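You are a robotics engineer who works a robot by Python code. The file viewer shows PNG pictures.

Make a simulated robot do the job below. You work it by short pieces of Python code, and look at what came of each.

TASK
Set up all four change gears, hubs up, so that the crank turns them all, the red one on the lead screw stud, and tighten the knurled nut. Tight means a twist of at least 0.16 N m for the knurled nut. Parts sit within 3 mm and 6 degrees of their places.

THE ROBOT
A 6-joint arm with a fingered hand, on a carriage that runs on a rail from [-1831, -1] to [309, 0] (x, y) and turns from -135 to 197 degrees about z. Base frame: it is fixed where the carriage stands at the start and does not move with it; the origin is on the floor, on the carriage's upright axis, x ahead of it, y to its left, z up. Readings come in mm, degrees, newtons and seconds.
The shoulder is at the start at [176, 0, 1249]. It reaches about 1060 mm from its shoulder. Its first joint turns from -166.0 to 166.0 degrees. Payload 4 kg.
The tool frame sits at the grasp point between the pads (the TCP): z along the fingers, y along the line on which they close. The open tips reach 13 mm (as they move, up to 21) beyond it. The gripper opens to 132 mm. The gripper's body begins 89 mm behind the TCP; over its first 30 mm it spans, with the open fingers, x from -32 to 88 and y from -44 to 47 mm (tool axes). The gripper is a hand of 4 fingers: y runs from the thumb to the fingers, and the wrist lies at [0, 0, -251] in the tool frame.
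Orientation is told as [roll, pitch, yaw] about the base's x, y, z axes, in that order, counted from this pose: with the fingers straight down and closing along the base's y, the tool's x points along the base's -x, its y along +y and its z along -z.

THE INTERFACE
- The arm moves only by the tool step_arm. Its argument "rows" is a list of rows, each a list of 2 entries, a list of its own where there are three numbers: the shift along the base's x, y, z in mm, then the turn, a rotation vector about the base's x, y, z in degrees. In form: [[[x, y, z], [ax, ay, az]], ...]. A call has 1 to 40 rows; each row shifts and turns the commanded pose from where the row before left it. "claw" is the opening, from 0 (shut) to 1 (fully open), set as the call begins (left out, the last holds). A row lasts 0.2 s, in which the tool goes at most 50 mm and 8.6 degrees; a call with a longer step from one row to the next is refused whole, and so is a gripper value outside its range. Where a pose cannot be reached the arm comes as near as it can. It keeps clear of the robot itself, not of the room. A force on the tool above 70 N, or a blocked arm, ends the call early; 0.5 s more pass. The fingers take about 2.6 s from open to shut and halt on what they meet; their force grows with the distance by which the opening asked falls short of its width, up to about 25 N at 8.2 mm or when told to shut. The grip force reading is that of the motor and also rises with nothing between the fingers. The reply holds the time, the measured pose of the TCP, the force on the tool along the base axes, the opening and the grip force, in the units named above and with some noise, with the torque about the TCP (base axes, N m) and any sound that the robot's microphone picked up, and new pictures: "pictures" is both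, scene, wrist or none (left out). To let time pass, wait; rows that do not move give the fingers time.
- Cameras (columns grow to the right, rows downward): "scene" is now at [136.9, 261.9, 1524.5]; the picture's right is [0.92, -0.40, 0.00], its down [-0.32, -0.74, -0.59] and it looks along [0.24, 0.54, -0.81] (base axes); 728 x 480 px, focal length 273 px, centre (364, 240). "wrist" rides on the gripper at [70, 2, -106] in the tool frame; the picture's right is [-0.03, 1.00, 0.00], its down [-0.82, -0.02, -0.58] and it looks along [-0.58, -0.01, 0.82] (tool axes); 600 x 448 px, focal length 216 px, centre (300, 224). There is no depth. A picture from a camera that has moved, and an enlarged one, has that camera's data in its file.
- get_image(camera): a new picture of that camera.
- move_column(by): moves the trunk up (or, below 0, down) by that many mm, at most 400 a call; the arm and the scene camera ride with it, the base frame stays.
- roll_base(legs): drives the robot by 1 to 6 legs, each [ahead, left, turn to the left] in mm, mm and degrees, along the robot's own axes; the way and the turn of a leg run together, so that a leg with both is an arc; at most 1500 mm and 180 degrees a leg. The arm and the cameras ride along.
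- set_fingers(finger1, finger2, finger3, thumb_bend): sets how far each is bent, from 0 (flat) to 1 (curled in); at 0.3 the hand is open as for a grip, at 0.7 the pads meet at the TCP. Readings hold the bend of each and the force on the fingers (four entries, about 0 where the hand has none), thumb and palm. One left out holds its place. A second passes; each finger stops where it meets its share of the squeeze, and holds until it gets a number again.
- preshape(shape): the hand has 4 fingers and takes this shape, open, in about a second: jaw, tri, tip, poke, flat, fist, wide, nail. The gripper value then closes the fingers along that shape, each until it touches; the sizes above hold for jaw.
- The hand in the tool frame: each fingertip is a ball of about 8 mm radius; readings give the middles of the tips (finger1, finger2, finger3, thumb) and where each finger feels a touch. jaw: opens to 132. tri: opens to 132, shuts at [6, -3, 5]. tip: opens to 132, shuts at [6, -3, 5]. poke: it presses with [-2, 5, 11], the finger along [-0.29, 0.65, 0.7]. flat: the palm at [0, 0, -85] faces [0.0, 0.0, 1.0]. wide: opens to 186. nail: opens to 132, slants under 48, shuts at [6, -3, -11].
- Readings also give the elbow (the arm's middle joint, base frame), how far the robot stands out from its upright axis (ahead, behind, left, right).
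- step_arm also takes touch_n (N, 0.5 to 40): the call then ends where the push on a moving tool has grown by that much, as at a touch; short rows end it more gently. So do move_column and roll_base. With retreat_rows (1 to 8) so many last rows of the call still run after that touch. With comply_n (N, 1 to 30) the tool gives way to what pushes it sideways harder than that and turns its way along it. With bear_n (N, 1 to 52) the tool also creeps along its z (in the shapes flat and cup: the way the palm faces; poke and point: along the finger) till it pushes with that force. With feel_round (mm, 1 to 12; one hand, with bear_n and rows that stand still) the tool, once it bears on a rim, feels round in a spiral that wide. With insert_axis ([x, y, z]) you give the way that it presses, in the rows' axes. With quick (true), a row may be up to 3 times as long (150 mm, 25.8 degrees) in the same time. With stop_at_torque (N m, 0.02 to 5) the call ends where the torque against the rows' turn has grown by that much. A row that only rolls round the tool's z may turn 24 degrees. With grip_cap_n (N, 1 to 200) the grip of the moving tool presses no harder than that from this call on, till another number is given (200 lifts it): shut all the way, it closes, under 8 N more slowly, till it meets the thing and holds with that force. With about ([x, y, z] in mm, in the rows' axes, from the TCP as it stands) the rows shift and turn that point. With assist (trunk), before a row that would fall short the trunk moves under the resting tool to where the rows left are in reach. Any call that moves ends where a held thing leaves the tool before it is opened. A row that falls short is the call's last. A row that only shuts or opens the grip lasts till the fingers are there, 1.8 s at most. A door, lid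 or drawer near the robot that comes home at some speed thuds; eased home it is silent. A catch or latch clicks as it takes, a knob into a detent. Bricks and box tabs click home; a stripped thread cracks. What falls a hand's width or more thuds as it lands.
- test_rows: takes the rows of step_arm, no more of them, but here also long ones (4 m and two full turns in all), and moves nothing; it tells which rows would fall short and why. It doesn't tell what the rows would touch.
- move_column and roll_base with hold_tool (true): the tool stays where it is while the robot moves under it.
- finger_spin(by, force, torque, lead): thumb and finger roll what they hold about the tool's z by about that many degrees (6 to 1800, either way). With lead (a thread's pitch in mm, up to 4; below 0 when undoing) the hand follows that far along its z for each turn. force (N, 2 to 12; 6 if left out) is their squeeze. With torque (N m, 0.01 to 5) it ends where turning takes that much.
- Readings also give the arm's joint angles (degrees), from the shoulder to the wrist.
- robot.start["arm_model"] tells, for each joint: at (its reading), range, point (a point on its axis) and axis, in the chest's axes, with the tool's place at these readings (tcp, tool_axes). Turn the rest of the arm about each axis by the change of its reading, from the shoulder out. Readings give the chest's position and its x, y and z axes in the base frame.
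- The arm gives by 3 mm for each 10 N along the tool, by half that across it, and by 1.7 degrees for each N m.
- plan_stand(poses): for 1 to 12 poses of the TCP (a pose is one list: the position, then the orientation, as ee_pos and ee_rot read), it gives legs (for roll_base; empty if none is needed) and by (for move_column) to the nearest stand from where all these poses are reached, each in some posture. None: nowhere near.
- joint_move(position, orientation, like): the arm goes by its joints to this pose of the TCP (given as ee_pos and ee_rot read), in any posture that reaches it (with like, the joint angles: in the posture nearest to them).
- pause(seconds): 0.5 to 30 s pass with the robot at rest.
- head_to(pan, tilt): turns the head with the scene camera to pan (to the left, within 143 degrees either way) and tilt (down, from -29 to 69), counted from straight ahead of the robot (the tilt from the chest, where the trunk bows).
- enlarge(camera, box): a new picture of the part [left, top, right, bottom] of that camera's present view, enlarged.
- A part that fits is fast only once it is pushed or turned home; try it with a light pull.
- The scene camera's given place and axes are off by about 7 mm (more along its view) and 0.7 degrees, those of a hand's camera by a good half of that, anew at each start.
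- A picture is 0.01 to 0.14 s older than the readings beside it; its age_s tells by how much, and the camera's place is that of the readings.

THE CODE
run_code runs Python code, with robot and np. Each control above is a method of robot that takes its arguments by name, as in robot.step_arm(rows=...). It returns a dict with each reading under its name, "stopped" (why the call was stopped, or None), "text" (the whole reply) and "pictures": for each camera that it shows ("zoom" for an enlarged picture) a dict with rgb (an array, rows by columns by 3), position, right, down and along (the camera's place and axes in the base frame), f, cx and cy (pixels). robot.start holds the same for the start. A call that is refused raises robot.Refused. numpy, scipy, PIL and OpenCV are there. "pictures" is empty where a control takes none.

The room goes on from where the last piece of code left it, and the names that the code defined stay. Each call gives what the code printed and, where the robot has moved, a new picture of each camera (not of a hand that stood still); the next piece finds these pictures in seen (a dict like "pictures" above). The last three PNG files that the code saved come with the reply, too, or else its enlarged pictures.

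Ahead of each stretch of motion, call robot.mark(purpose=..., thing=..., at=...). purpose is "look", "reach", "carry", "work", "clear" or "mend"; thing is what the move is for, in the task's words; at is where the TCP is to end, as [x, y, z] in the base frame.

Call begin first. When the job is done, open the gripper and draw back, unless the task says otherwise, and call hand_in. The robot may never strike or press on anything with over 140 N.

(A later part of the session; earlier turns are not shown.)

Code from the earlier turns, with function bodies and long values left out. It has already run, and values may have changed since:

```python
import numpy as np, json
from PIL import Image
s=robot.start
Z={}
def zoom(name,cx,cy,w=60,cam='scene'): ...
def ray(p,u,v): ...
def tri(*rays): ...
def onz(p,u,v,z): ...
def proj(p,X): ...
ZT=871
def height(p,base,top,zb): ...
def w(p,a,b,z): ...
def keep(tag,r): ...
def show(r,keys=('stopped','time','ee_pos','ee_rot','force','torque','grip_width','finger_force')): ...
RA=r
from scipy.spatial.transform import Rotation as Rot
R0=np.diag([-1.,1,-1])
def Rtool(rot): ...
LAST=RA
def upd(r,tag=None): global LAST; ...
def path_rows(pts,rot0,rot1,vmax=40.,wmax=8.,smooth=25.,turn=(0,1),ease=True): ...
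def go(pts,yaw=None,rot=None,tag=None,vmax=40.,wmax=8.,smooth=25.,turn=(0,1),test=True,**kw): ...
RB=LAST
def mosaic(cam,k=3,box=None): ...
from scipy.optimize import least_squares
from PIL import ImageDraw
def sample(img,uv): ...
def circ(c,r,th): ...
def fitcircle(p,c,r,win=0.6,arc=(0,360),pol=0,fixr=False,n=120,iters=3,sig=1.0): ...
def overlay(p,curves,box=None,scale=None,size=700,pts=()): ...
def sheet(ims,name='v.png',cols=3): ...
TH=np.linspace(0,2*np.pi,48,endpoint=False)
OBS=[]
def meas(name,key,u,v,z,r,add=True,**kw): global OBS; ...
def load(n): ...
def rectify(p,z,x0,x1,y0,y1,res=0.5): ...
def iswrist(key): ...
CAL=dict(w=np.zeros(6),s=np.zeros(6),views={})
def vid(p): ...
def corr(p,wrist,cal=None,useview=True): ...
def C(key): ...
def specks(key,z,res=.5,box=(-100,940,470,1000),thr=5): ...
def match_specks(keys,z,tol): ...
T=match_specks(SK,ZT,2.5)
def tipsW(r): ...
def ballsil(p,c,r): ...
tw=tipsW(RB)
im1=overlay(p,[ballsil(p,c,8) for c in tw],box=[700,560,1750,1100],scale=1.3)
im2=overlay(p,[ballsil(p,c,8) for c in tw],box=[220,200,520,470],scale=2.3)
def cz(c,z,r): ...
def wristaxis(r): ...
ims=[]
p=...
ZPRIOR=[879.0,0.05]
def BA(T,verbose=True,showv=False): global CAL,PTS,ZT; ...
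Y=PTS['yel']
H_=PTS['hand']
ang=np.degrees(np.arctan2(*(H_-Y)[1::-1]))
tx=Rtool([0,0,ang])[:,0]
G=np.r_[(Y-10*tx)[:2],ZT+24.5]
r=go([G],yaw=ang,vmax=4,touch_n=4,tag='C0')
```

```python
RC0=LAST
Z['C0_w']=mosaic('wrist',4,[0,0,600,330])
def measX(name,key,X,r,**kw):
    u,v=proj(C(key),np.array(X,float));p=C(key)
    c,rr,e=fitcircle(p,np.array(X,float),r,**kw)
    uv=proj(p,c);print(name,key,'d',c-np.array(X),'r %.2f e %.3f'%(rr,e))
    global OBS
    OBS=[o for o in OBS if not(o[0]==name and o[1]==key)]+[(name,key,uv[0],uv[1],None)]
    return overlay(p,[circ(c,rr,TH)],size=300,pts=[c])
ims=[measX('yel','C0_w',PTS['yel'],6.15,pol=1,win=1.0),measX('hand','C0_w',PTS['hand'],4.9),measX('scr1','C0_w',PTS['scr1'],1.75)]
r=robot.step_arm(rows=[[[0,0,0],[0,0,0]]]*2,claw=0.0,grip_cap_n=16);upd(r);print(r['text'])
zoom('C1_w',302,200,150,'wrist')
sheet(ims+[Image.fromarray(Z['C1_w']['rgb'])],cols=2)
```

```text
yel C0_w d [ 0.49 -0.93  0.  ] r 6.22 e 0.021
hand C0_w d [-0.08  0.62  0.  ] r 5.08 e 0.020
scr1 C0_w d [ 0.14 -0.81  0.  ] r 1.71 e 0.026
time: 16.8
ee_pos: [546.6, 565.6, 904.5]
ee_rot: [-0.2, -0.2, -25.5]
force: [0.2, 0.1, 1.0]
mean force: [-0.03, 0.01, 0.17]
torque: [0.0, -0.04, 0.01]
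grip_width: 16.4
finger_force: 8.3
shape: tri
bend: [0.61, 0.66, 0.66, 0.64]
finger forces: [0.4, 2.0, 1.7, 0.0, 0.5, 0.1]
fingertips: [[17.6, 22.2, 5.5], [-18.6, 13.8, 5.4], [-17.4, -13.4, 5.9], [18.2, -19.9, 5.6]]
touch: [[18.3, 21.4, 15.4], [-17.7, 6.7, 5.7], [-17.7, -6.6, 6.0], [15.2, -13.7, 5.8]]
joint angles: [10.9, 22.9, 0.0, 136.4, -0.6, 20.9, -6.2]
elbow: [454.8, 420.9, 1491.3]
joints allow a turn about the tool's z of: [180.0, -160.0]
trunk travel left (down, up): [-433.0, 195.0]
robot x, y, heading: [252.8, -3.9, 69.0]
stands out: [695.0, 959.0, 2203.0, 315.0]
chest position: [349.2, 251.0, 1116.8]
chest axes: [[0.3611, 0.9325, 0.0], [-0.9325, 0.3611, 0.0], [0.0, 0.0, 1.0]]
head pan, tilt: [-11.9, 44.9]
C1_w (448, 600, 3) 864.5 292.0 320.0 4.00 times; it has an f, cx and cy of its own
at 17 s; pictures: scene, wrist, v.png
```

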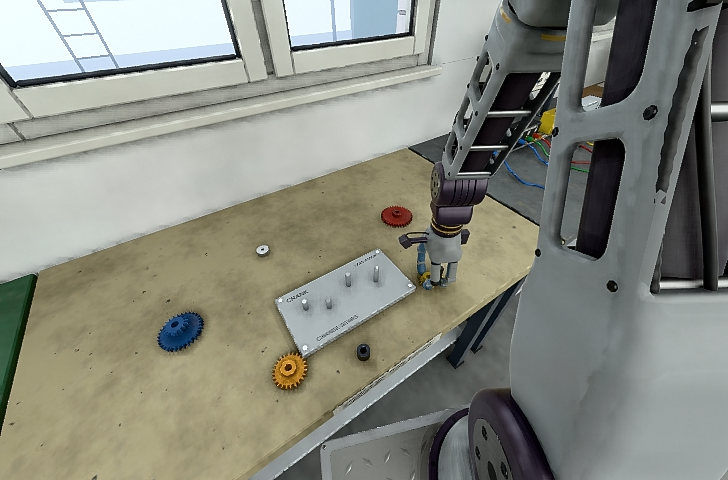

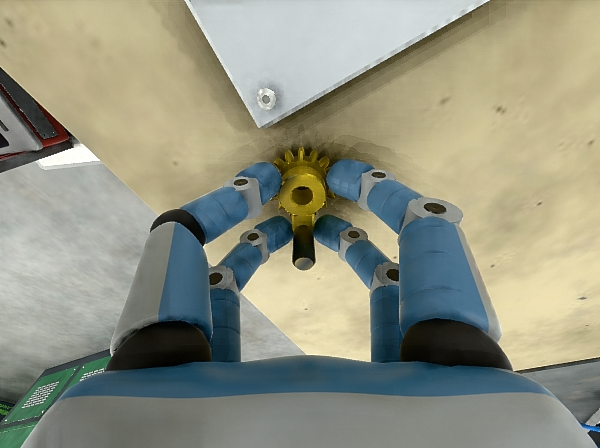

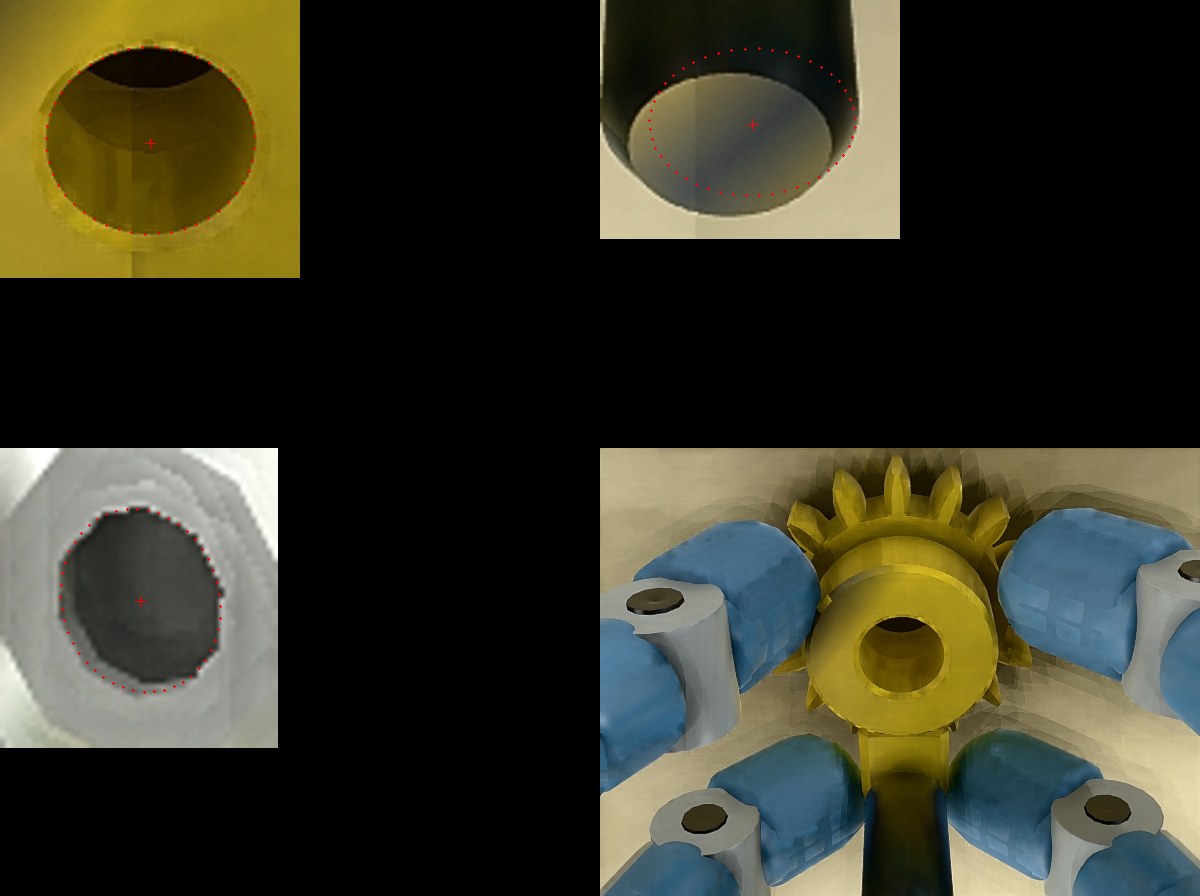

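```python
r=robot.pause(seconds=0.6);upd(r);print(r['text'])
zoom('C1_w',302,200,150,'wrist')
```

```text
time: 17.4
ee_pos: [546.4, 565.5, 904.4]
ee_rot: [-0.2, -0.1, -25.5]
force: [0.2, 0.3, 0.6]
mean force: [0.17, -0.2, 0.48]
torque: [0.02, 0.06, -0.04]
grip_width: 17.7
finger_force: 16.2
shape: tri
bend: [0.62, 0.68, 0.68, 0.64]
finger forces: [15.0, 14.2, 13.8, 0.0, 15.6, 0.0]
fingertips: [[17.6, 22.2, 5.5], [-17.7, 11.7, 5.5], [-17.0, -11.7, 4.9], [18.2, -19.9, 5.6]]
touch: [[17.8, 21.0, 14.4], [-18.2, 7.6, 5.0], [-18.2, -6.9, 4.6], [18.1, -19.8, 13.8]]
joint angles: [10.9, 22.9, 0.0, 136.4, -0.4, 20.9, -6.3]
elbow: [454.8, 420.9, 1491.3]
trunk travel left (down, up): [-433.0, 195.0]
robot x, y, heading: [252.8, -3.9, 69.0]
stands out: [695.0, 959.0, 2203.0, 315.0]
chest position: [349.2, 251.0, 1116.8]
chest axes: [[0.3611, 0.9325, 0.0], [-0.9325, 0.3611, 0.0], [0.0, 0.0, 1.0]]
head pan, tilt: [-11.9, 44.9]
C1_w (448, 600, 3) 864.5 292.0 320.0 4.00 times; it has an f, cx and cy of its own
at 17 s; pictures: scene, wrist, 099_zoom.png
```

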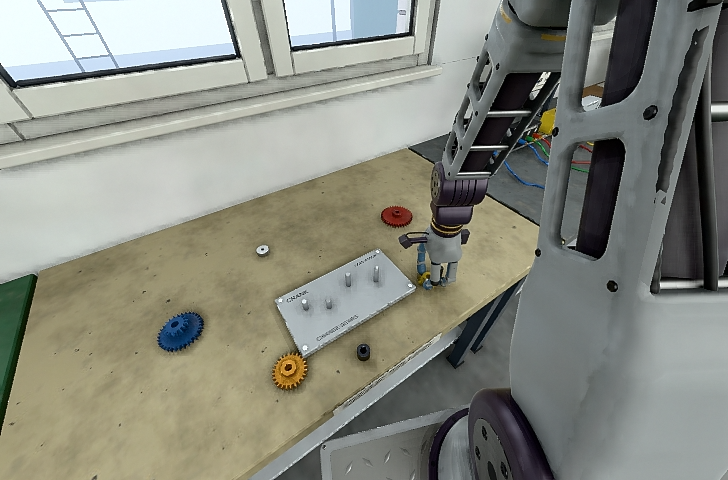

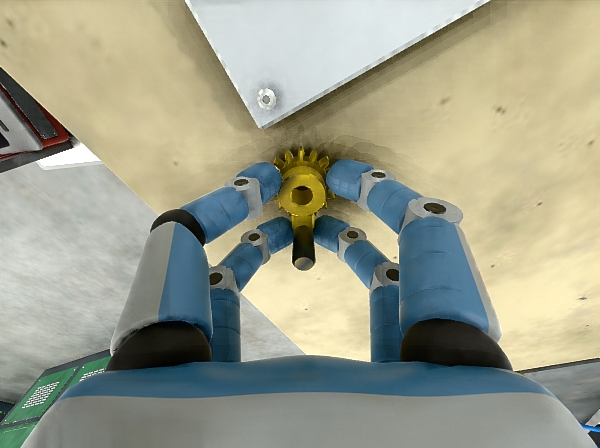

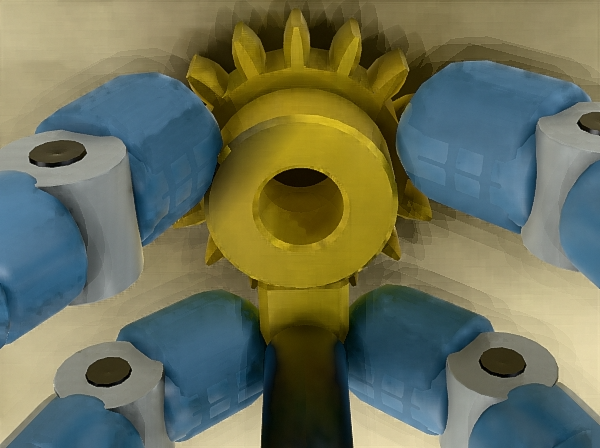

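```python
robot.mark(purpose='carry',thing='yellow crank gear',at=[260,666,921])
r=robot.step_arm(rows=[[[0,0,3],[0,0,0]],[[0,0,8],[0,0,0]],[[-1,0,14],[0,0,0]],[[-3,1,12],[0,0,0]]]);upd(r);print(r['text'])
RD=LAST
zoom('D_w',302,205,140,'wrist');zoom('D_s',428,262,80)
```

```text
time: 18.7
ee_pos: [543.4, 566.3, 941.9]
ee_rot: [-0.2, -0.2, -25.5]
force: [0.6, -0.9, -1.6]
torque: [0.0, -0.02, 0.01]
grip_width: 17.8
finger_force: 16.1
shape: tri
bend: [0.62, 0.68, 0.68, 0.64]
finger forces: [14.7, 14.3, 13.8, 0.0, 15.5, 0.0]
fingertips: [[17.6, 22.2, 5.5], [-17.7, 11.7, 5.5], [-17.0, -11.7, 4.9], [18.2, -19.9, 5.6]]
touch: [[17.7, 20.9, 14.4], [-17.6, 7.2, 5.3], [-18.2, -7.3, 4.7], [18.2, -19.6, 14.9]]
joint angles: [10.3, 17.5, 0.0, 135.7, -0.5, 27.0, -5.6]
elbow: [435.2, 390.8, 1509.2]
joints allow a turn about the tool's z of: [180.0, -160.0]
trunk travel left (down, up): [-433.0, 195.0]
robot x, y, heading: [252.8, -3.9, 69.0]
stands out: [695.0, 959.0, 2203.0, 315.0]
chest position: [349.3, 251.0, 1116.8]
chest axes: [[0.3612, 0.9325, 0.0], [-0.9325, 0.3612, 0.0], [0.0, 0.0, 1.0]]
head pan, tilt: [-11.9, 44.9]
D_w (448, 600, 3) 925.7 291.4 305.4 4.28 times; it has an f, cx and cy of its own
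D_s (480, 728, 3) 2483.9 -217.8 40.0 9.09 times; it has an f, cx and cy of its own
at 19 s; pictures: scene, wrist, 102_zoom.png, 103_zoom.png
```

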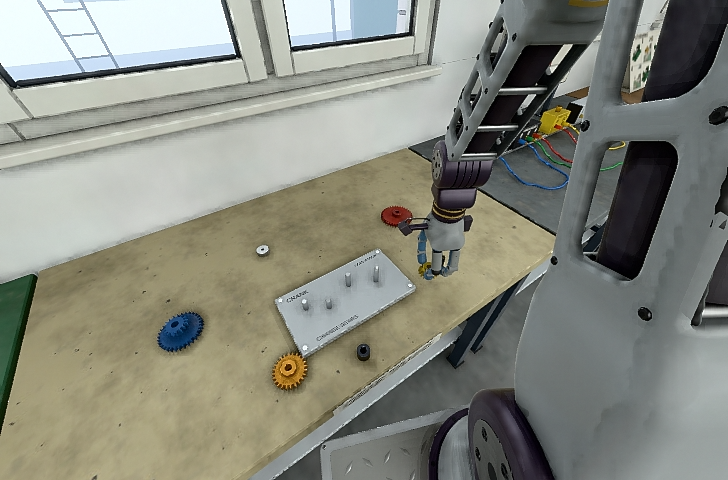

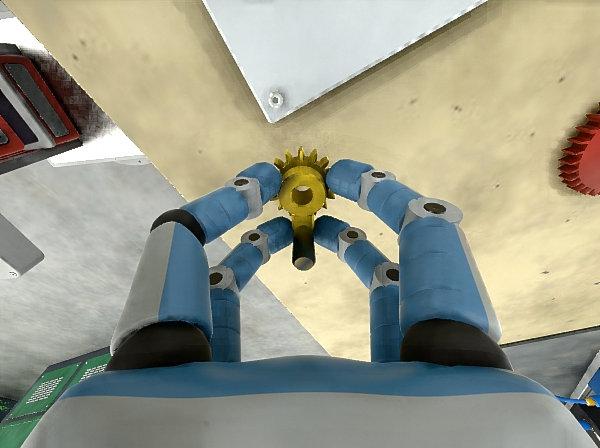

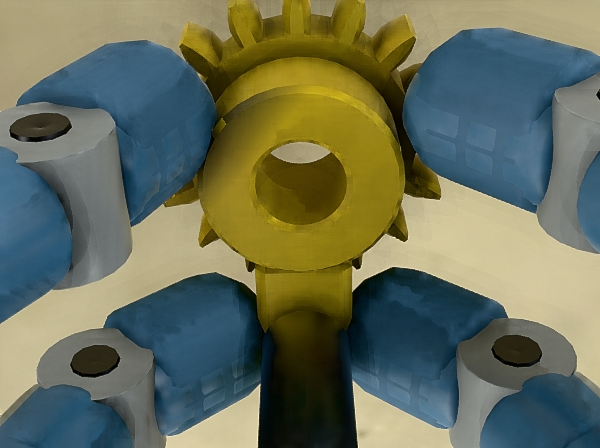

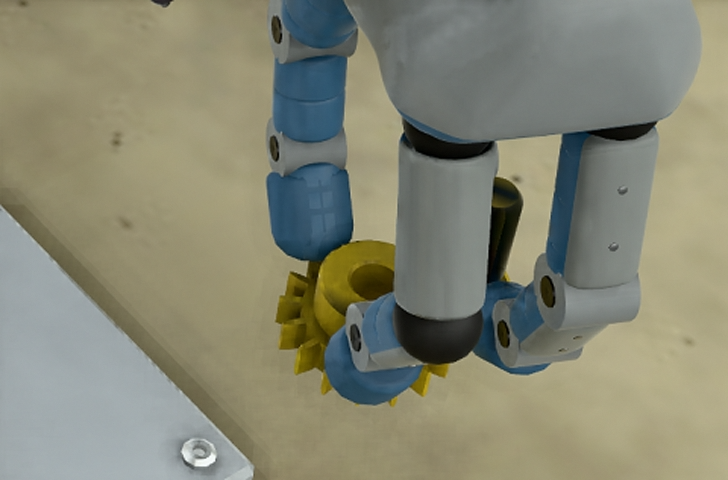

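```python
measX('hand','C0_w',PTS['hand']+[.4,-.9,0],4.9,win=.5)
Z['D_wm']=mosaic('wrist',4,[0,0,600,220])
measX('scr1','D_wm',PTS['scr1'],1.75,win=.9)
SK=['B_s','B_w','A_w','w2','s_corner','studs','org','A_s_st','A_s_sp','C0_w','D_wm']
T=match_specks(SK,ZT,2.5);print(len(T));BA(T,showv=True)
# wrist camera in the tool frame
def cam_in_tool(key,r):
    p=corr(Z[key],True,useview=False);R=Rtool(r['ee_rot'])
    return R.T@(p['position']-np.array(r['ee_pos'])),R.T@np.stack([p['right'],p['down'],p['along']],1)
L_=[cam_in_tool(k,r_) for k,r_ in (('A_w',RA),('B_w',RB),('D_wm',RD),('0_w',s))]
for a,b in L_: print(a,Rot.from_matrix(b@L_[0][1].T).as_rotvec(degrees=True))
CT=np.mean([a for a,b in L_],0);CM=Rot.from_matrix(np.array([b for a,b in L_])).mean().as_matrix()
def TC(key):
    """picture as seen in a frame fixed to the tool: x=-tool x, y=tool y, z=up (-tool z)"""
    q=dict(Z[key]);q['position']=R0@CT;q['right'],q['down'],q['along']=(R0@CM).T;return q
for k in ('C1_w','D_w'):
    p=TC(k);c,rr,e=fitcircle(p,[-10,0,-4.4],6.2,pol=1,win=1.2,arc=(-130,130));print(k,c,rr,e)
```

```text
hand C0_w d [ 0.47 -0.21  0.  ] r 5.06 e 0.021
scr1 D_wm d [ 0.78 -0.43  0.  ] r 1.71 e 0.024
52
cost 67.36829957144323 224 ZT 878.9997492230756 0.04999038334529705
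w [-1.81  1.08  0.25 -0.1  -0.15  0.32] [0.22 0.29 0.24 0.05 0.06 0.07]
s [ 3.25 -2.81 -7.91  0.23  0.17  0.68] [0.92 0.82 0.83 0.09 0.11 0.09]
 view [ 136.9  261.9 1524.5] [-0.02  0.13 -0.06  0.03  0.03 -0.  ]
 view [ 194.2  327.5 1406.2] [-0.02 -0.15  0.   -0.   -0.01 -0.02]
 view [ 194.3  327.5 1406.2] [ 0.07 -0.03  0.12 -0.01 -0.01 -0.01]
 view [ 344.2  577.4 1171.9] [ 0.01  0.   -0.15 -0.03  0.02 -0.01]
 view [ 468.1  603.  1078.2] [ 0.13 -0.22  0.29 -0.06 -0.07 -0.04]
 view [ 481.2  599.2 1047.5] [-0.28 -0.02  0.17  0.01  0.06  0.01]
 view [ 484.5  597.3 1010.8] [ 0.14  0.23 -0.32  0.01  0.01  0.01]
 view [ 570.1  121.9 1301.7] [ 0.    0.01  0.02  0.03 -0.02  0.02]
C [263.77 656.16 921.95] [0.31 0.36 0.27]
S2 [306.95 631.08 921.87] [0.26 0.3  0.28]
S3 [371.75 657.74 934.68] [0.28 0.29 0.38]
hand [560.6  558.1  928.79] [0.25 0.27 0.18]
scr1 [487.49 576.53 897.76] [0.21 0.22 0.19]
yel [537.19 569.4  899.97] [0.24 0.26 0.19]
[  68.47    1.05 -107.52] [0. 0. 0.]
[  69.32    0.72 -106.26] [0.06 0.1  0.03]
[  68.96    0.72 -106.27] [ 0.03  0.07 -0.08]
[  70.31    0.08 -107.6 ] [-0.09  0.11  0.02]
C1_w [-10.1    0.33  -4.4 ] 6.1982059391758595 0.019006304588451674
D_w [-10.11   0.35  -4.4 ] 6.197497609502573 0.018730405945818873
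at 19 s; pictures: 110_zoom.png, 111_zoom.png, 112_zoom.png
```

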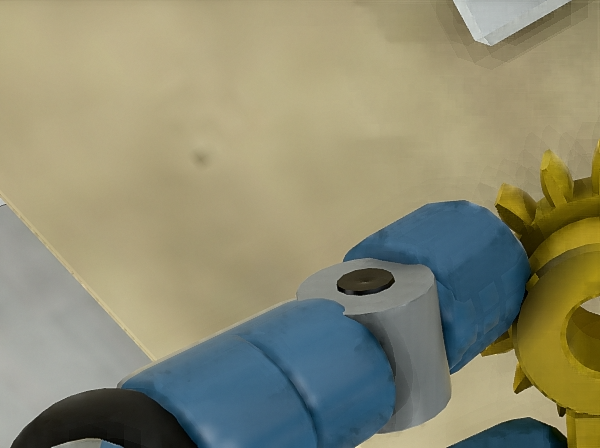

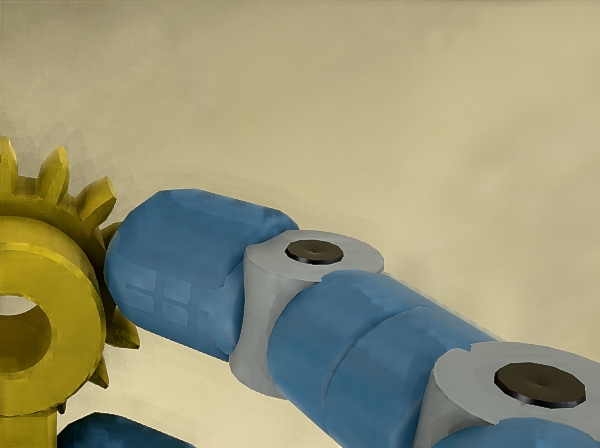

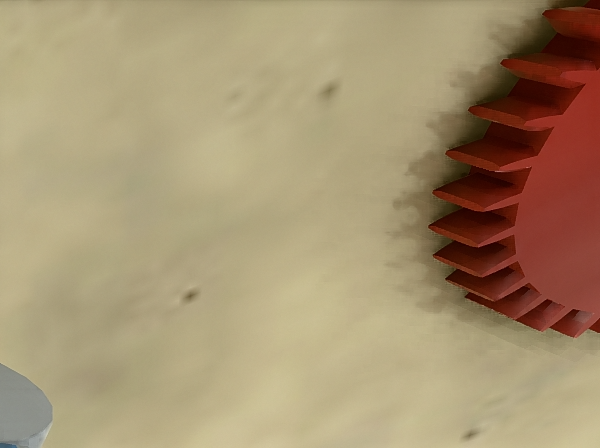

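```python
def Rz(a): return Rot.from_euler('z',a,degrees=True).as_matrix()
hb=np.array([-10.1,.34,0])
yaw=110
Hv=np.r_[(PTS['C']-Rz(yaw)@hb)[:2],960]
print(Hv)
r=go([(520,574,992),(310,645,992),Hv+[0,0,12],Hv],yaw=yaw,vmax=32,smooth=35,turn=(0.02,.93),tag='E');RE=r
print(r['finger forces'],r['joint angles'])
```

```text
[260.63 665.77 960.  ]
{'stopped': None, 'time': 23.3, 'ee_pos': [259.0, 665.6, 959.3], 'ee_rot': [-0.1, 0.0, 110.2], 'force': [-0.2, 0.1, -1.0], 'torque': [0.01, -0.02, -0.03], 'grip_width': 17.8, 'finger_force': 15.5}
[14.5, 13.6, 13.2, 0.0, 15.2, 0.0] [-33.4, 20.3, 0.0, 126.3, -0.2, 33.4, -97.8]
at 23 s; pictures: scene, wrist
```

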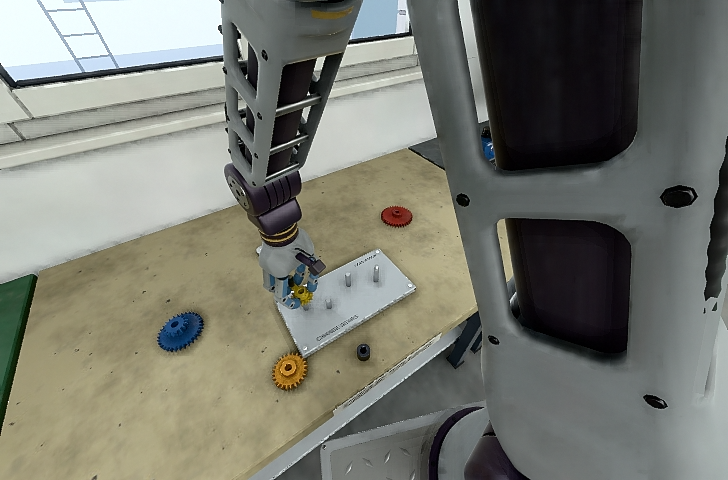

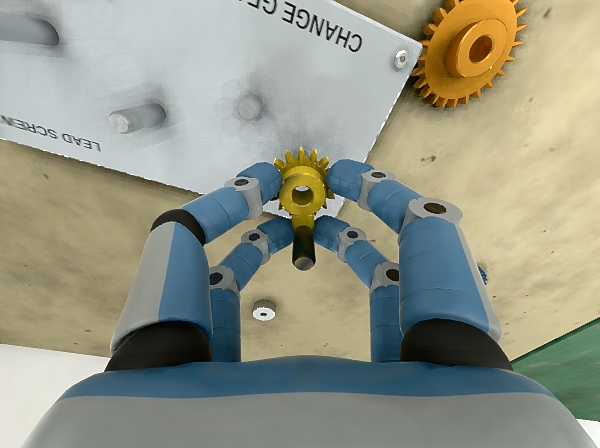

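```python
def zoomX(name,X,w=100,cam='wrist'):
    p=robot.get_image(camera=cam)['pictures'][cam]
    u,v=proj(corr(p,cam=='wrist'),np.array(X,float));W,H=(600,448) if cam=='wrist' else (728,480);h=w*H/W
    u=np.clip(u,w/2,W-w/2);v=np.clip(v,h/2,H-h/2)
    Z[name]=robot.enlarge(camera=cam,box=[u-w/2,v-h/2,u+w/2,v+h/2])['pictures']['zoom']
Z['E_w']=mosaic('wrist',4,[0,0,600,330])
zoomX('E_S2',PTS['S2']);zoomX('E_S3',PTS['S3']);zoomX('E_g',np.array(RE['ee_pos'])+[3,-9,-5]);zoomX('E_s',PTS['C']+[0,0,10],70,'scene')
ims=[measX('S2','E_S2',PTS['S2'],4.8,win=1.0),measX('S3','E_S3',PTS['S3'],4.8,win=1.0)]
p=C('E_w');X=onz(p,401*4,58*4,897.8);print(X)
ims+=[measX('scr3','E_w',X,1.75,win=.9),measX('scr3','A_s_sp',X,1.75,win=.9)]
X=onz(p,482*4,48*4,900);print(X)
ims+=[measX('org','E_w',X,6.2,win=1.2,pol=1),measX('org','A_s_sp',X,6.2,win=1.2,pol=1),measX('org','org',X,6.2,win=1.2,pol=1)]
X=onz(p,264*4,314*4,892);print(X)
sheet(ims+[Image.fromarray(Z['E_g']['rgb']).resize((400,300))],cols=4)
Image.fromarray(Z['E_s']['rgb']).save('v2.png')
```

```text
S2 E_S2 d [-0.03  0.35  0.  ] r 4.70 e 0.009
S3 E_S3 d [0.32 0.52 0.  ] r 4.71 e 0.010
[225.55 577.29 897.8 ]
scr3 E_w d [-0.4  -0.39  0.  ] r 2.01 e 0.025
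scr3 A_s_sp d [-1.04  0.07  0.  ] r 1.68 e 0.039
[183.06 558.28 900.  ]
org E_w d [0.34 0.97 0.  ] r 6.32 e 0.061
org A_s_sp d [0.33 0.75 0.  ] r 6.27 e 0.044
org org d [0.43 0.76 0.  ] r 6.27 e 0.059
[243.03 883.73 892.  ]
at 23 s; pictures: v.png, v2.png
```

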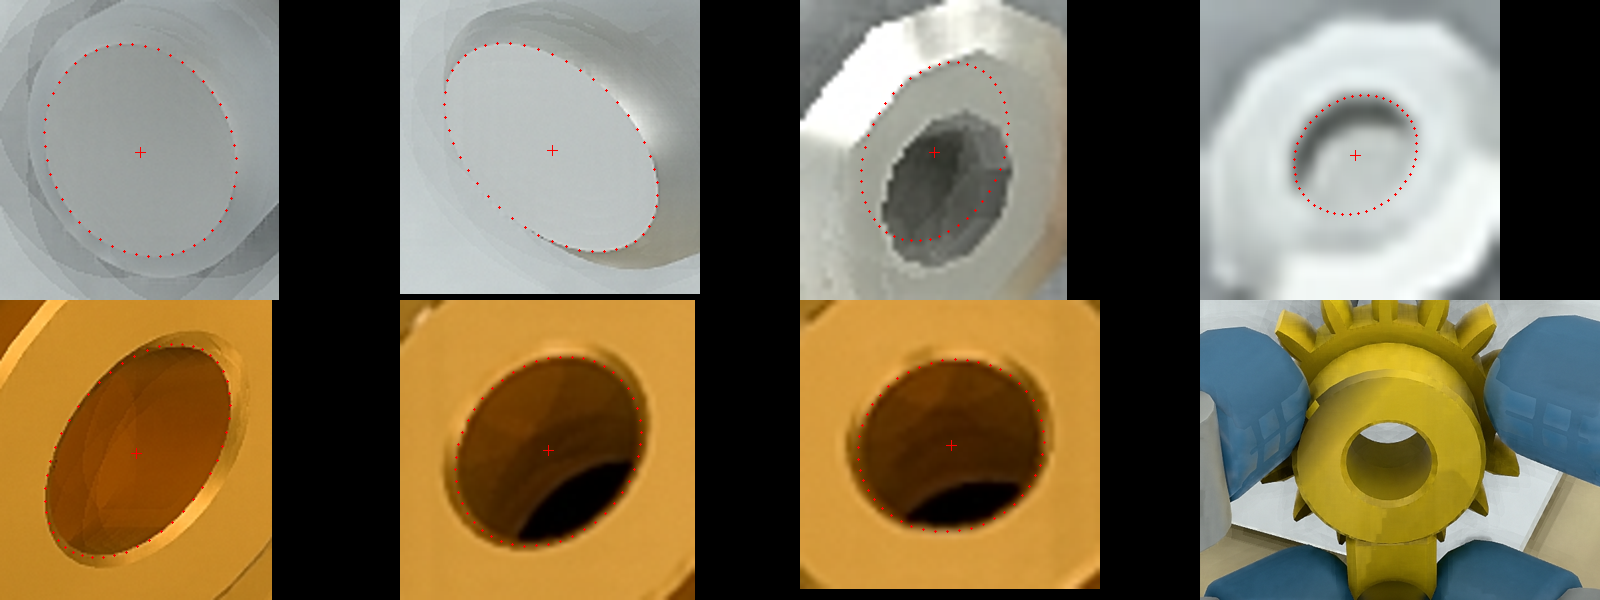

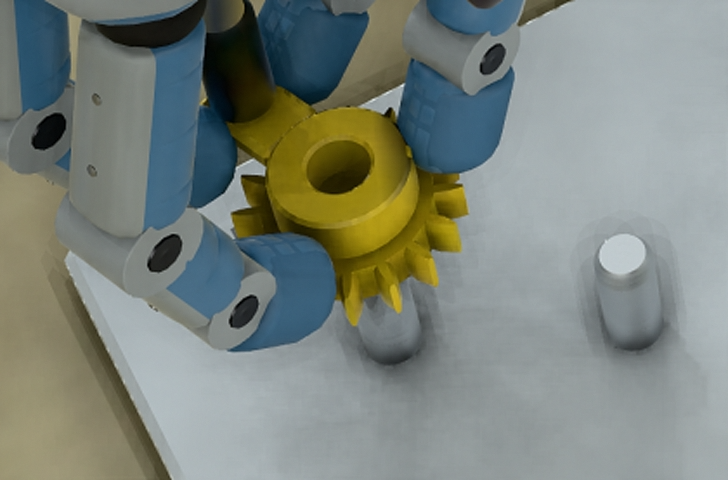

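```python
measX('scr3','E_w',[224.5,577.4,897.8],1.72,win=.45).save('v.png')
SK=['B_s','B_w','A_w','w2','s_corner','studs','org','A_s_st','A_s_sp','C0_w','D_wm','E_w']
T=match_specks(SK,ZT,2.0);print(len(T));BA(T,showv=True)
def held(key,r,loc,rad,**kw):
    """circle on a held part: loc in the upright tool frame; gives it in that frame and in the base frame (by the camera's place)"""
    p=TC(key);c,rr,e=fitcircle(p,loc,rad,**kw)
    cc=np.stack([p['right'],p['down'],p['along']])@(c-p['position'])
    q=C(key);Wd=q['position']+np.stack([q['right'],q['down'],q['along']],1)@cc
    print(key,'in hand',c,'r %.3f e %.3f'%(rr,e),'base',Wd)
    return c,Wd,overlay(p,[circ(c,rr,TH)],size=300,pts=[c])
c,Wd,im=held('E_g',RE,[-10.1,.34,-4.4],6.2,pol=1,arc=(-130,130))
print('offset to go',(PTS['C']-Wd))
c2,r2,e2=fitcircle(C('E_s'),Wd,6.2,pol=1);print('scene',c2,r2,e2)
```

```text
scr3 E_w d [-0.21  0.13  0.  ] r 1.71 e 0.032
56
cost 81.95116868925318 252 ZT 878.9997605582465 0.04999028384672318
w [-1.81  0.88  0.23 -0.11 -0.13  0.32] [0.16 0.25 0.18 0.04 0.05 0.06]
s [ 3.3  -2.59 -7.92  0.25  0.15  0.67] [0.8  0.74 0.77 0.09 0.1  0.09]
 view [ 136.9  261.9 1524.5] [-0.03  0.1  -0.08  0.03  0.02 -0.  ]
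 view [ 194.2  327.5 1406.2] [ 0.04 -0.17 -0.02  0.01 -0.   -0.02]
 view [ 194.3  327.5 1406.2] [ 0.01  0.02  0.16 -0.02 -0.01 -0.01]
 view [ 281.3  601.4 1066. ] [ 0.04 -0.03 -0.13 -0.03  0.03 -0.02]
 view [ 344.2  577.4 1171.9] [-0.02  0.05 -0.09 -0.02 -0.    0.  ]
 view [ 468.1  603.  1078.2] [ 0.12 -0.24  0.31 -0.06 -0.07 -0.03]
 view [ 481.2  599.2 1047.5] [-0.29 -0.03  0.19  0.01  0.06  0.01]
 view [ 484.5  597.3 1010.8] [ 0.15  0.24 -0.29  0.01  0.02  0.01]
 view [ 570.1  121.9 1301.7] [ 0.01  0.01  0.01  0.02 -0.02  0.01]
C [263.64 656.17 921.99] [0.22 0.27 0.25]
S2 [306.82 631.11 921.89] [0.17 0.2  0.24]
S3 [371.59 657.7  934.95] [0.21 0.18 0.24]
hand [560.49 558.23 928.76] [0.22 0.25 0.17]
org [183.37 559.01 900.01] [0.25 0.29 0.16]
scr1 [487.39 576.65 897.73] [0.16 0.18 0.18]
scr3 [224.37 577.31 898.05] [0.21 0.25 0.22]
yel [537.07 569.53 899.95] [0.2  0.23 0.18]
B_w_y {'hand': 0.13}
E_g in hand [-10.1    0.34  -4.4 ] r 6.207 e 0.017 base [262.93 658.43 954.85]
offset to go [  0.71  -2.25 -32.86]
scene [263.22 658.33 954.85] 6.2294706199446255 0.06332422515851091
at 23 s; pictures: v.png
```

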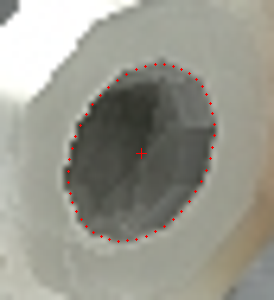

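```python
def rows_(*ds): return [[list(map(float,d[:3])),[0,0,float(d[3]) if len(d)>3 else 0.]] for d in ds]
def step(*ds,tag=None,**kw):
    r=robot.step_arm(rows=rows_(*ds),**kw);upd(r,tag);show(r);return r
r=step((.45,-1.7,-3),(.2,-.55,-4),(0,0,-3),*[(0,0,-4)]*6,(0,0,-2.5),(0,0,-1.5),(0,0,-1),(0,0,-1),(0,0,-1),touch_n=6,tag='F');print(r['text'])
RF=r
zoomX('F_g',np.array(r['ee_pos'])+[3,-9,-5],120);zoomX('F_s',PTS['C']+[0,0,-10],70,'scene')
```

```text
{'stopped': "stopped in row 14: the force on the tool changed by as much as was asked; the commanded pose now lies on the row's line, as far along as the tool got", 'time': 26.8, 'ee_pos': [260.0, 663.6, 920.1], 'ee_rot': [-0.1, 0.1, 110.1], 'force': [-0.5, 0.8, 0.7], 'torque': [-0.05, 0.0, -0.06], 'grip_width': 17.5, 'finger_force': 16.2}
time: 26.8
ee_pos: [260.0, 663.6, 920.1]
ee_rot: [-0.1, 0.1, 110.1]
force: [-0.5, 0.8, 0.7]
torque: [-0.05, 0.0, -0.06]
grip_width: 17.5
finger_force: 16.2
shape: tri
bend: [0.62, 0.68, 0.68, 0.64]
finger forces: [14.5, 14.3, 13.7, 0.0, 14.9, 0.0]
fingertips: [[17.6, 22.2, 5.5], [-17.7, 11.7, 5.5], [-17.0, -11.7, 4.9], [18.0, -17.5, 5.1]]
touch: [[18.2, 21.4, 14.0], [-18.2, 6.1, 4.3], [-17.4, -6.6, 4.5], [17.9, -20.5, 14.7]]
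joint angles: [-33.3, 24.7, 0.0, 127.8, -0.2, 27.6, -97.8]
elbow: [305.0, 459.4, 1485.8]
joints allow a turn about the tool's z of: [270.0, -70.0]
trunk travel left (down, up): [-433.0, 195.0]
robot x, y, heading: [252.8, -3.9, 69.0]
stands out: [686.0, 959.0, 2203.0, 315.0]
chest position: [349.2, 251.0, 1116.8]
chest axes: [[0.3611, 0.9325, 0.0], [-0.9325, 0.3611, 0.0], [0.0, 0.0, 1.0]]
head pan, tilt: [-11.9, 44.9]
stopped in row 14: the force on the tool changed by as much as was asked; the commanded pose now lies on the row's line, as far along as the tool got
at 27 s; pictures: scene, wrist, 138_zoom.png, 140_zoom.png
```

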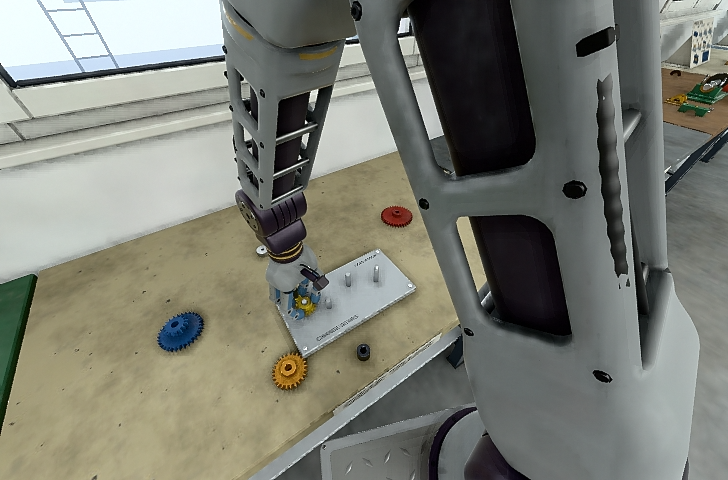

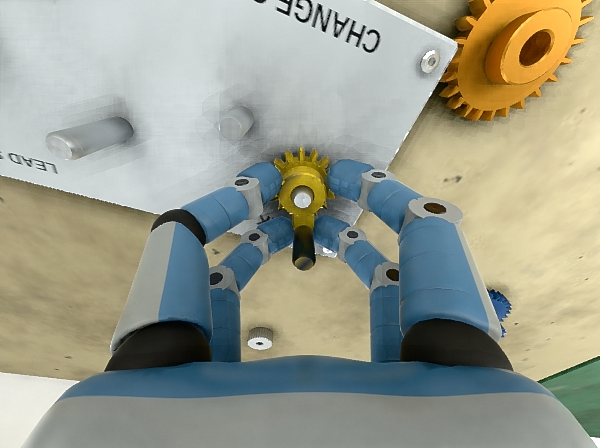

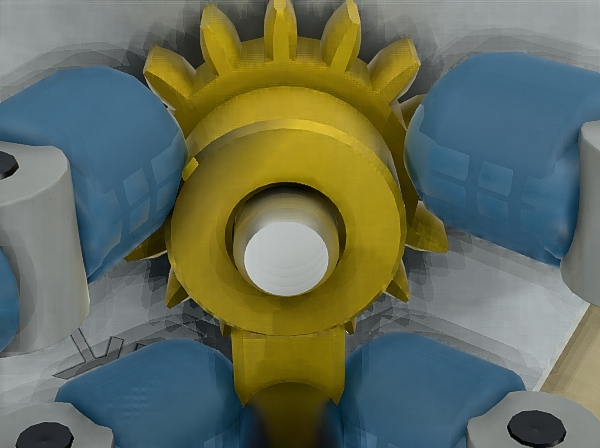

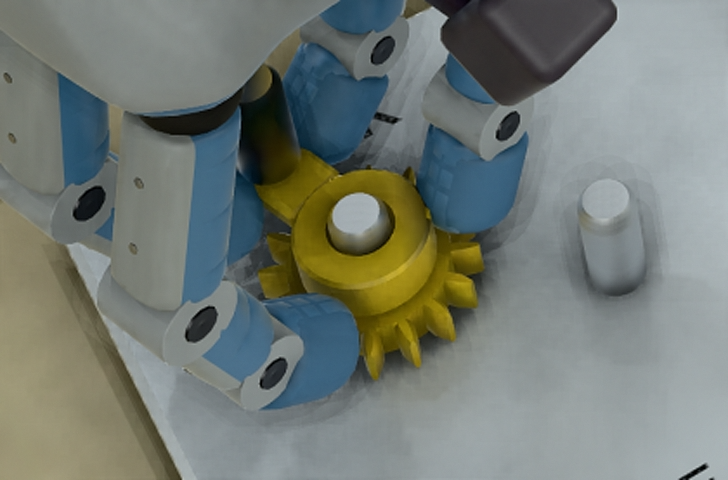

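```python
robot.mark(purpose='clear',thing='yellow crank gear',at=[260,663.6,968])
r=step((0,0,0),claw=0.36);print(r['fingertips'],r['finger forces'])
O=PTS['org']
robot.mark(purpose='reach',thing='orange gear',at=[O[0],O[1],904.6])
cur=np.array(r['ee_pos'])
r=go([cur+[0,0,55],(O[0]+8,O[1]+12,972),(O[0],O[1],945)],yaw=22,vmax=22,smooth=16,turn=(.26,.95),tag='G');RG=r
```

```text
{'stopped': None, 'time': 28.5, 'ee_pos': [260.7, 665.1, 919.5], 'ee_rot': [-0.1, 0.0, 110.1], 'force': [-0.5, 0.0, -1.4], 'torque': [0.0, 0.0, -0.01], 'grip_width': 46.8, 'finger_force': 0.1}
[[17.5, 33.1, 5.3], [-17.3, 31.1, 5.0], [-18.2, -31.7, 5.2], [18.1, -31.4, 5.7]] [0.1, 0.0, 0.0, 0.0, 0.0, 0.0]
{'stopped': None, 'time': 32.4, 'ee_pos': [183.3, 558.0, 946.2], 'ee_rot': [0.1, 0.0, 22.0], 'force': [0.2, -0.3, -0.4], 'torque': [0.03, -0.04, 0.0], 'grip_width': 46.7, 'finger_force': 0.0}
at 32 s; pictures: scene, wrist
```

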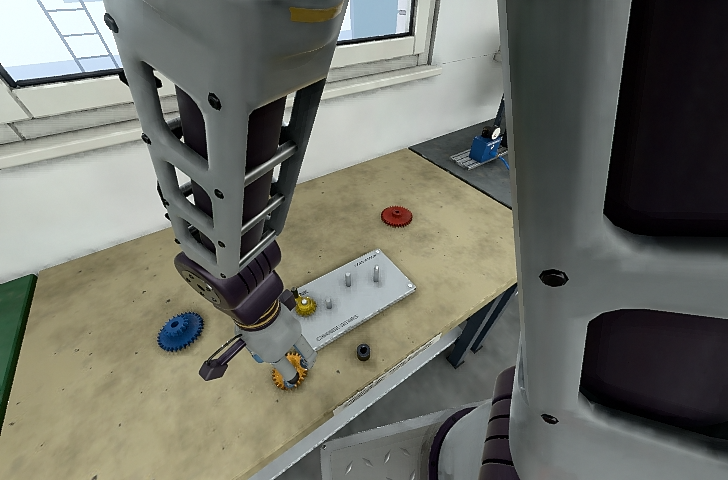

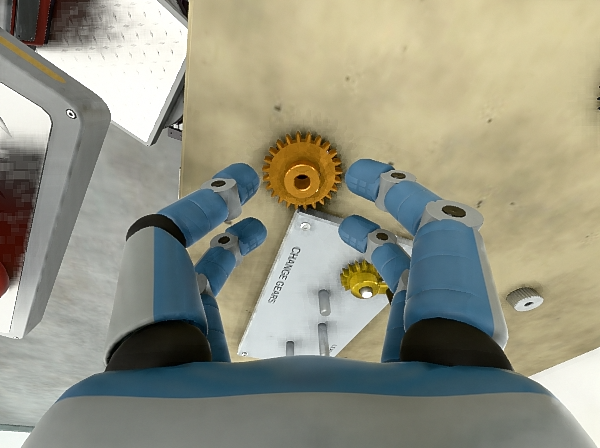

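```python
zoomX('G_o',PTS['org']+[0,0,-10],120);zoomX('G_sc',PTS['scr3']);zoomX('G_y',PTS['C']+[0,0,-10])
ims=[measX('org','G_o',PTS['org'],6.2,pol=1,win=.8),measX('scr3','G_sc',PTS['scr3'],1.72,win=.5),measX('C','G_y',PTS['C'],4.7,win=.6,pol=-1)]
def tool_from_cam(key):
    q=C(key);M=np.stack([q['right'],q['down'],q['along']],1);R=M@CM.T
    return q['position']-R@CT,Rot.from_matrix(R@R0.T).as_euler('xyz',degrees=True)
print(tool_from_cam('G_o'),RG['ee_pos'])
def toothview(p,c,z,N,rp,phase,size=700,half=None,extra=()):
    half=half or rp+8;res=2*half/size
    im=Image.fromarray(rectify(p,z,c[0]-half,c[0]+half,c[1]-half,c[1]+half,res));d=ImageDraw.Draw(im)
    for k in range(N):
        a=np.radians(phase+360*k/N)
        d.line([(half+(rp+q)*np.cos(a))/res if i==0 else (half-(rp+q)*np.sin(a))/res for q in (-5,4) for i in (0,1)],fill='red')
    for x,y,r_ in extra:
        u,v=(x-c[0]+half)/res,(half-(y-c[1]))/res;d.ellipse([u-r_/res,v-r_/res,u+r_/res,v+r_/res],outline='cyan')
    return im
def phase(p,c,z,N,rp,arc=(0,360),dr=(-2,1)):
    th=np.radians(np.arange(arc[0],arc[1],360/N/40));I=0
    for q in np.linspace(*dr,7): I=I+sample(p['rgb'].astype(np.float32),proj(p,circ(np.array([c[0],c[1],z]),rp+q,th)))
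    g=I[:,:2].mean(1) if I[:,0].mean()>I[:,2].mean() else I[:,2]
    g=g-g.mean();return np.degrees(np.angle((g*np.exp(1j*N*th)).sum()))/N
ph=phase(C('G_o'),PTS['org'],ZT+10,24,30);print(ph)
fing=[(*(PTS['org']+Rz(22)@[a,b,0])[:2],10) for a in (18,-18) for b in (26,-26)]
sheet(ims,'v1.png')
sheet([toothview(C('G_o'),PTS['org'],ZT+10,24,30,ph,half=45),toothview(C('G_o'),PTS['org'],895,24,30,ph,half=45,extra=fing)],'v.png')
```

```text
org G_o d [ 0.66 -1.18  0.  ] r 6.16 e 0.019
scr3 G_sc d [-0.37 -0.06  0.  ] r 1.60 e 0.043
C G_y d [ 0.61 -1.04  0.  ] r 4.73 e 0.029
(array([183.6 , 556.91, 946.74]), array([ 0.12, -0.04, 21.93])) [183.3, 558.0, 946.2]
-4.21006114050699
at 32 s; pictures: v1.png, v.png
```

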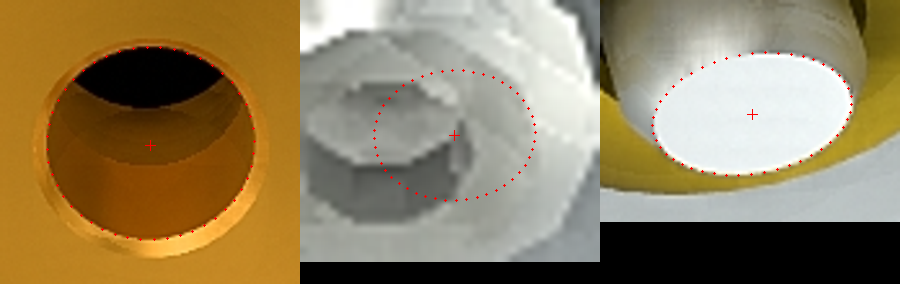

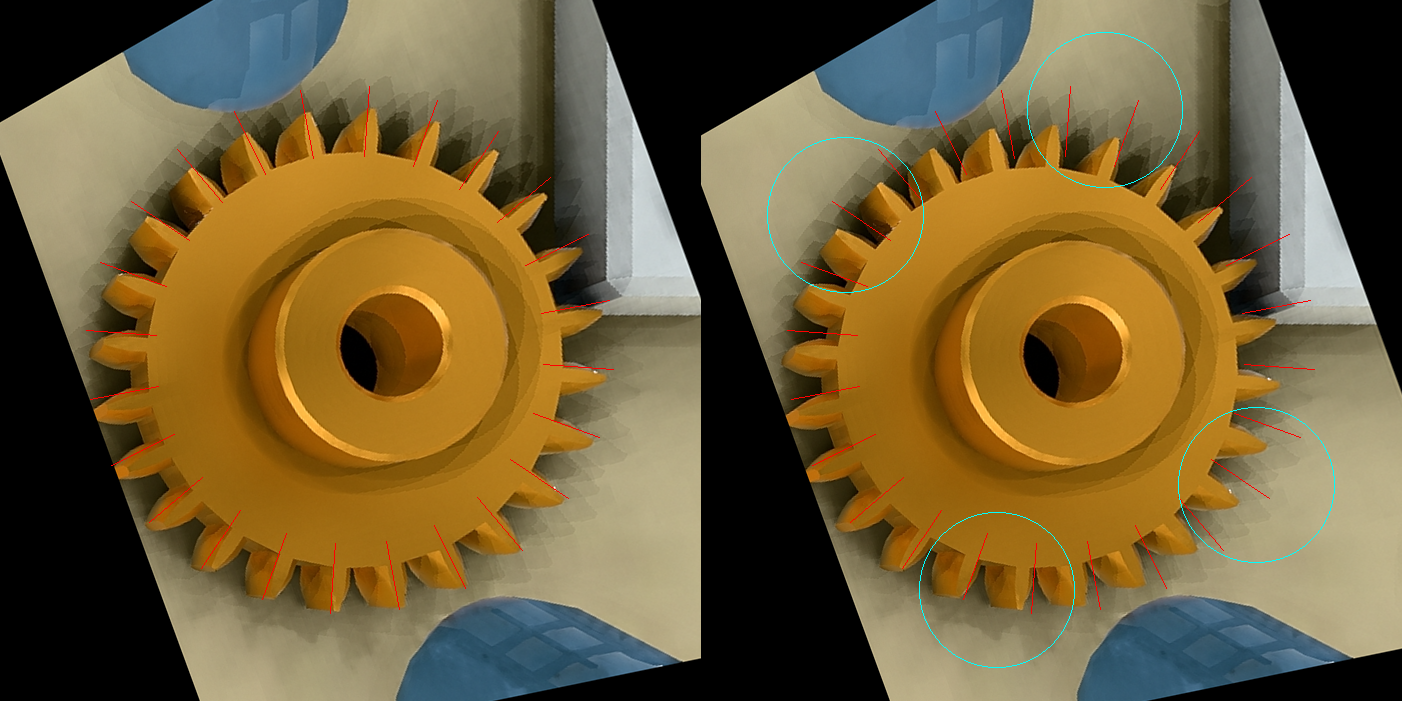

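```python
g=robot.get_image(camera='wrist');print(g.keys(),g['text'],g['pictures']['wrist']['position'],seen['wrist']['position'],Z['G_o']['position'])
measX('scr3','G_sc',PTS['scr3']+[.6,-1.1,0],1.72,win=.4).save('v.png')
Z['G_w']=mosaic('wrist',3,[200,0,600,290])
SK=['B_s','B_w','A_w','w2','s_corner','studs','org','A_s_st','A_s_sp','C0_w','D_wm','E_w','G_w']
T=match_specks(SK,ZT,2.2);print(len(T));BA(T,showv=True)
for k,r_ in (('A_w',RA),('B_w',RB),('C0_w',RC0),('D_wm',RD),('E_w',RE),('G_w',RG)):
    a,b=tool_from_cam(k);print(k,a-np.array(r_['ee_pos']),b-np.array(r_['ee_rot']),cam_in_tool(k,r_)[0])
```

```text
dict_keys(['stopped', 'text', 'taken', 'pictures']) taken [ 117.7  532.8 1053.3] [ 117.7  532.8 1053.3] [ 117.7  532.8 1053.3]
scr3 G_sc d [-0.09 -0.1   0.  ] r 1.71 e 0.025
56
cost 94.76965363530164 274 ZT 878.9997743794758 0.049990117322681445
w [-1.6   0.51  0.16 -0.14 -0.02  0.18] [0.13 0.17 0.14 0.03 0.03 0.04]
s [ 4.65 -2.29 -7.92  0.25 -0.    0.54] [0.67 0.71 0.56 0.08 0.08 0.08]
 view [ 117.7  532.8 1053.3] [-0.04  0.14 -0.09  0.01  0.01 -0.  ]
 view [ 136.9  261.9 1524.5] [ 0.11 -0.04 -0.07  0.01  0.    0.01]
 view [ 194.2  327.5 1406.2] [-0.01 -0.06 -0.03  0.01  0.01 -0.02]
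 view [ 194.3  327.5 1406.2] [-0.03  0.05  0.17 -0.01 -0.   -0.  ]
 view [ 281.3  601.4 1066. ] [-0.   -0.09 -0.09 -0.04  0.04  0.01]
 view [ 344.2  577.4 1171.9] [ 0.08  0.03 -0.1  -0.02 -0.01  0.02]
 view [ 468.1  603.  1078.2] [ 0.08 -0.29  0.3  -0.07 -0.05 -0.03]
 view [ 481.2  599.2 1047.5] [-0.32 -0.04  0.21  0.    0.07  0.02]
 view [ 484.5  597.3 1010.8] [ 0.12  0.23 -0.26  0.    0.02  0.02]
 view [ 570.1  121.9 1301.7] [ 0.07  0.02  0.04  0.03 -0.07 -0.04]
C [263.27 655.66 921.98] [0.15 0.16 0.15]
S2 [306.53 630.74 921.9 ] [0.13 0.14 0.22]
S3 [371.15 657.55 934.93] [0.15 0.16 0.21]
hand [560.39 558.79 928.66] [0.18 0.17 0.17]
org [183.41 558.25 900.01] [0.15 0.16 0.14]
scr1 [487.24 576.96 897.62] [0.14 0.14 0.18]
scr3 [224.28 576.68 897.92] [0.14 0.14 0.15]
yel [536.93 570.01 899.86] [0.17 0.16 0.18]
B_w_y {'hand': 0.14}
A_w [-0.59  0.78  0.36] [ 0.01 -0.09  0.21] [  68.98    1.27 -107.26]
B_w [-0.14  0.19 -0.51] [-0.07 -0.09  0.13] [  69.83    0.94 -106.  ]
C0_w [ 0.44 -0.16 -0.17] [0.01 0.01 0.29] [  68.8     0.06 -107.01]
D_wm [-0.29  0.6  -0.73] [-0.03  0.03  0.29] [  69.47    0.93 -106.01]
E_w [ 0.38  1.92 -0.16] [-0.01  0.01  0.14] [  67.49   -0.56 -106.86]
G_w [-0.19 -0.65  0.31] [ 0.03 -0.05  0.1 ] [  69.8    -0.22 -107.26]
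at 32 s; pictures: v.png
```

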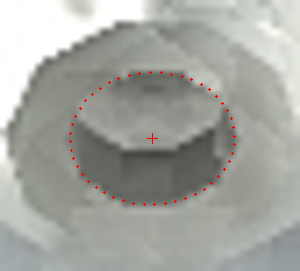

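```python
def recam():
    global CT,CM
    L_=[cam_in_tool(k,r_) for k,r_ in VW]
    CT=np.mean([a for a,b in L_],0);CM=Rot.from_matrix(np.array([b for a,b in L_])).mean().as_matrix();print('CT',CT)
VW=[('A_w',RA),('B_w',RB),('C0_w',RC0),('D_wm',RD),('E_w',RE),('G_w',RG),('0_w',s)];recam()
def here():
    Z['_h']=robot.get_image(camera='wrist')['pictures']['wrist'];return tool_from_cam('_h')
def rel(d,dyaw=0,vmax=18,**kw):
    pts=[np.zeros(3)]+[np.array(q,float) for q in d]
    rows=path_rows(pts,[0,0,0],[0,0,dyaw],vmax=vmax,smooth=kw.pop('smooth',12),turn=kw.pop('turn',(0,1)))
    r=robot.step_arm(rows=rows,**kw);upd(r);show(r);return r
t,_=here();d=np.r_[PTS['org'][:2],904.6]-t;print(d)
r=step((d[0]*.5,d[1]*.5,-6),(d[0]*.5,d[1]*.5,-12),(0,0,-12),(0,0,d[2]+30+5),claw=0.27)
t,_=here();d=np.r_[PTS['org'][:2],904.6]-t;print(t,d,r['fingertips'])
r=step((d[0],d[1],d[2]*.5),(0,0,d[2]*.3),(0,0,d[2]*.2),touch_n=3);print(r['finger forces'],r.get('touch'),here())
```

```text
CT [  69.31    0.39 -106.82]
[  0.32   0.9  -41.96]
{'stopped': None, 'time': 33.7, 'ee_pos': [185.7, 558.0, 907.6], 'ee_rot': [0.1, 0.1, 22.1], 'force': [0.2, 0.0, -0.3], 'torque': [-0.01, -0.02, 0.04], 'grip_width': 35.5, 'finger_force': 0.0}
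[183.13 558.69 908.08] [ 0.28 -0.44 -3.48] [[18.2, 25.1, 4.6], [-19.0, 25.8, 4.4], [-17.9, -25.5, 5.4], [18.1, -25.1, 4.4]]
{'stopped': None, 'time': 34.7, 'ee_pos': [184.9, 557.0, 905.7], 'ee_rot': [0.1, 0.0, 22.1], 'force': [-0.1, -0.2, -1.0], 'torque': [0.02, -0.01, 0.0], 'grip_width': 35.8, 'finger_force': 0.0}
[0.0, 0.1, 0.0, 0.1, 0.0, 0.1] None (array([184.21, 558.17, 906.4 ]), array([ 0.08,  0.03, 22.07]))
at 35 s; pictures: scene, wrist
```

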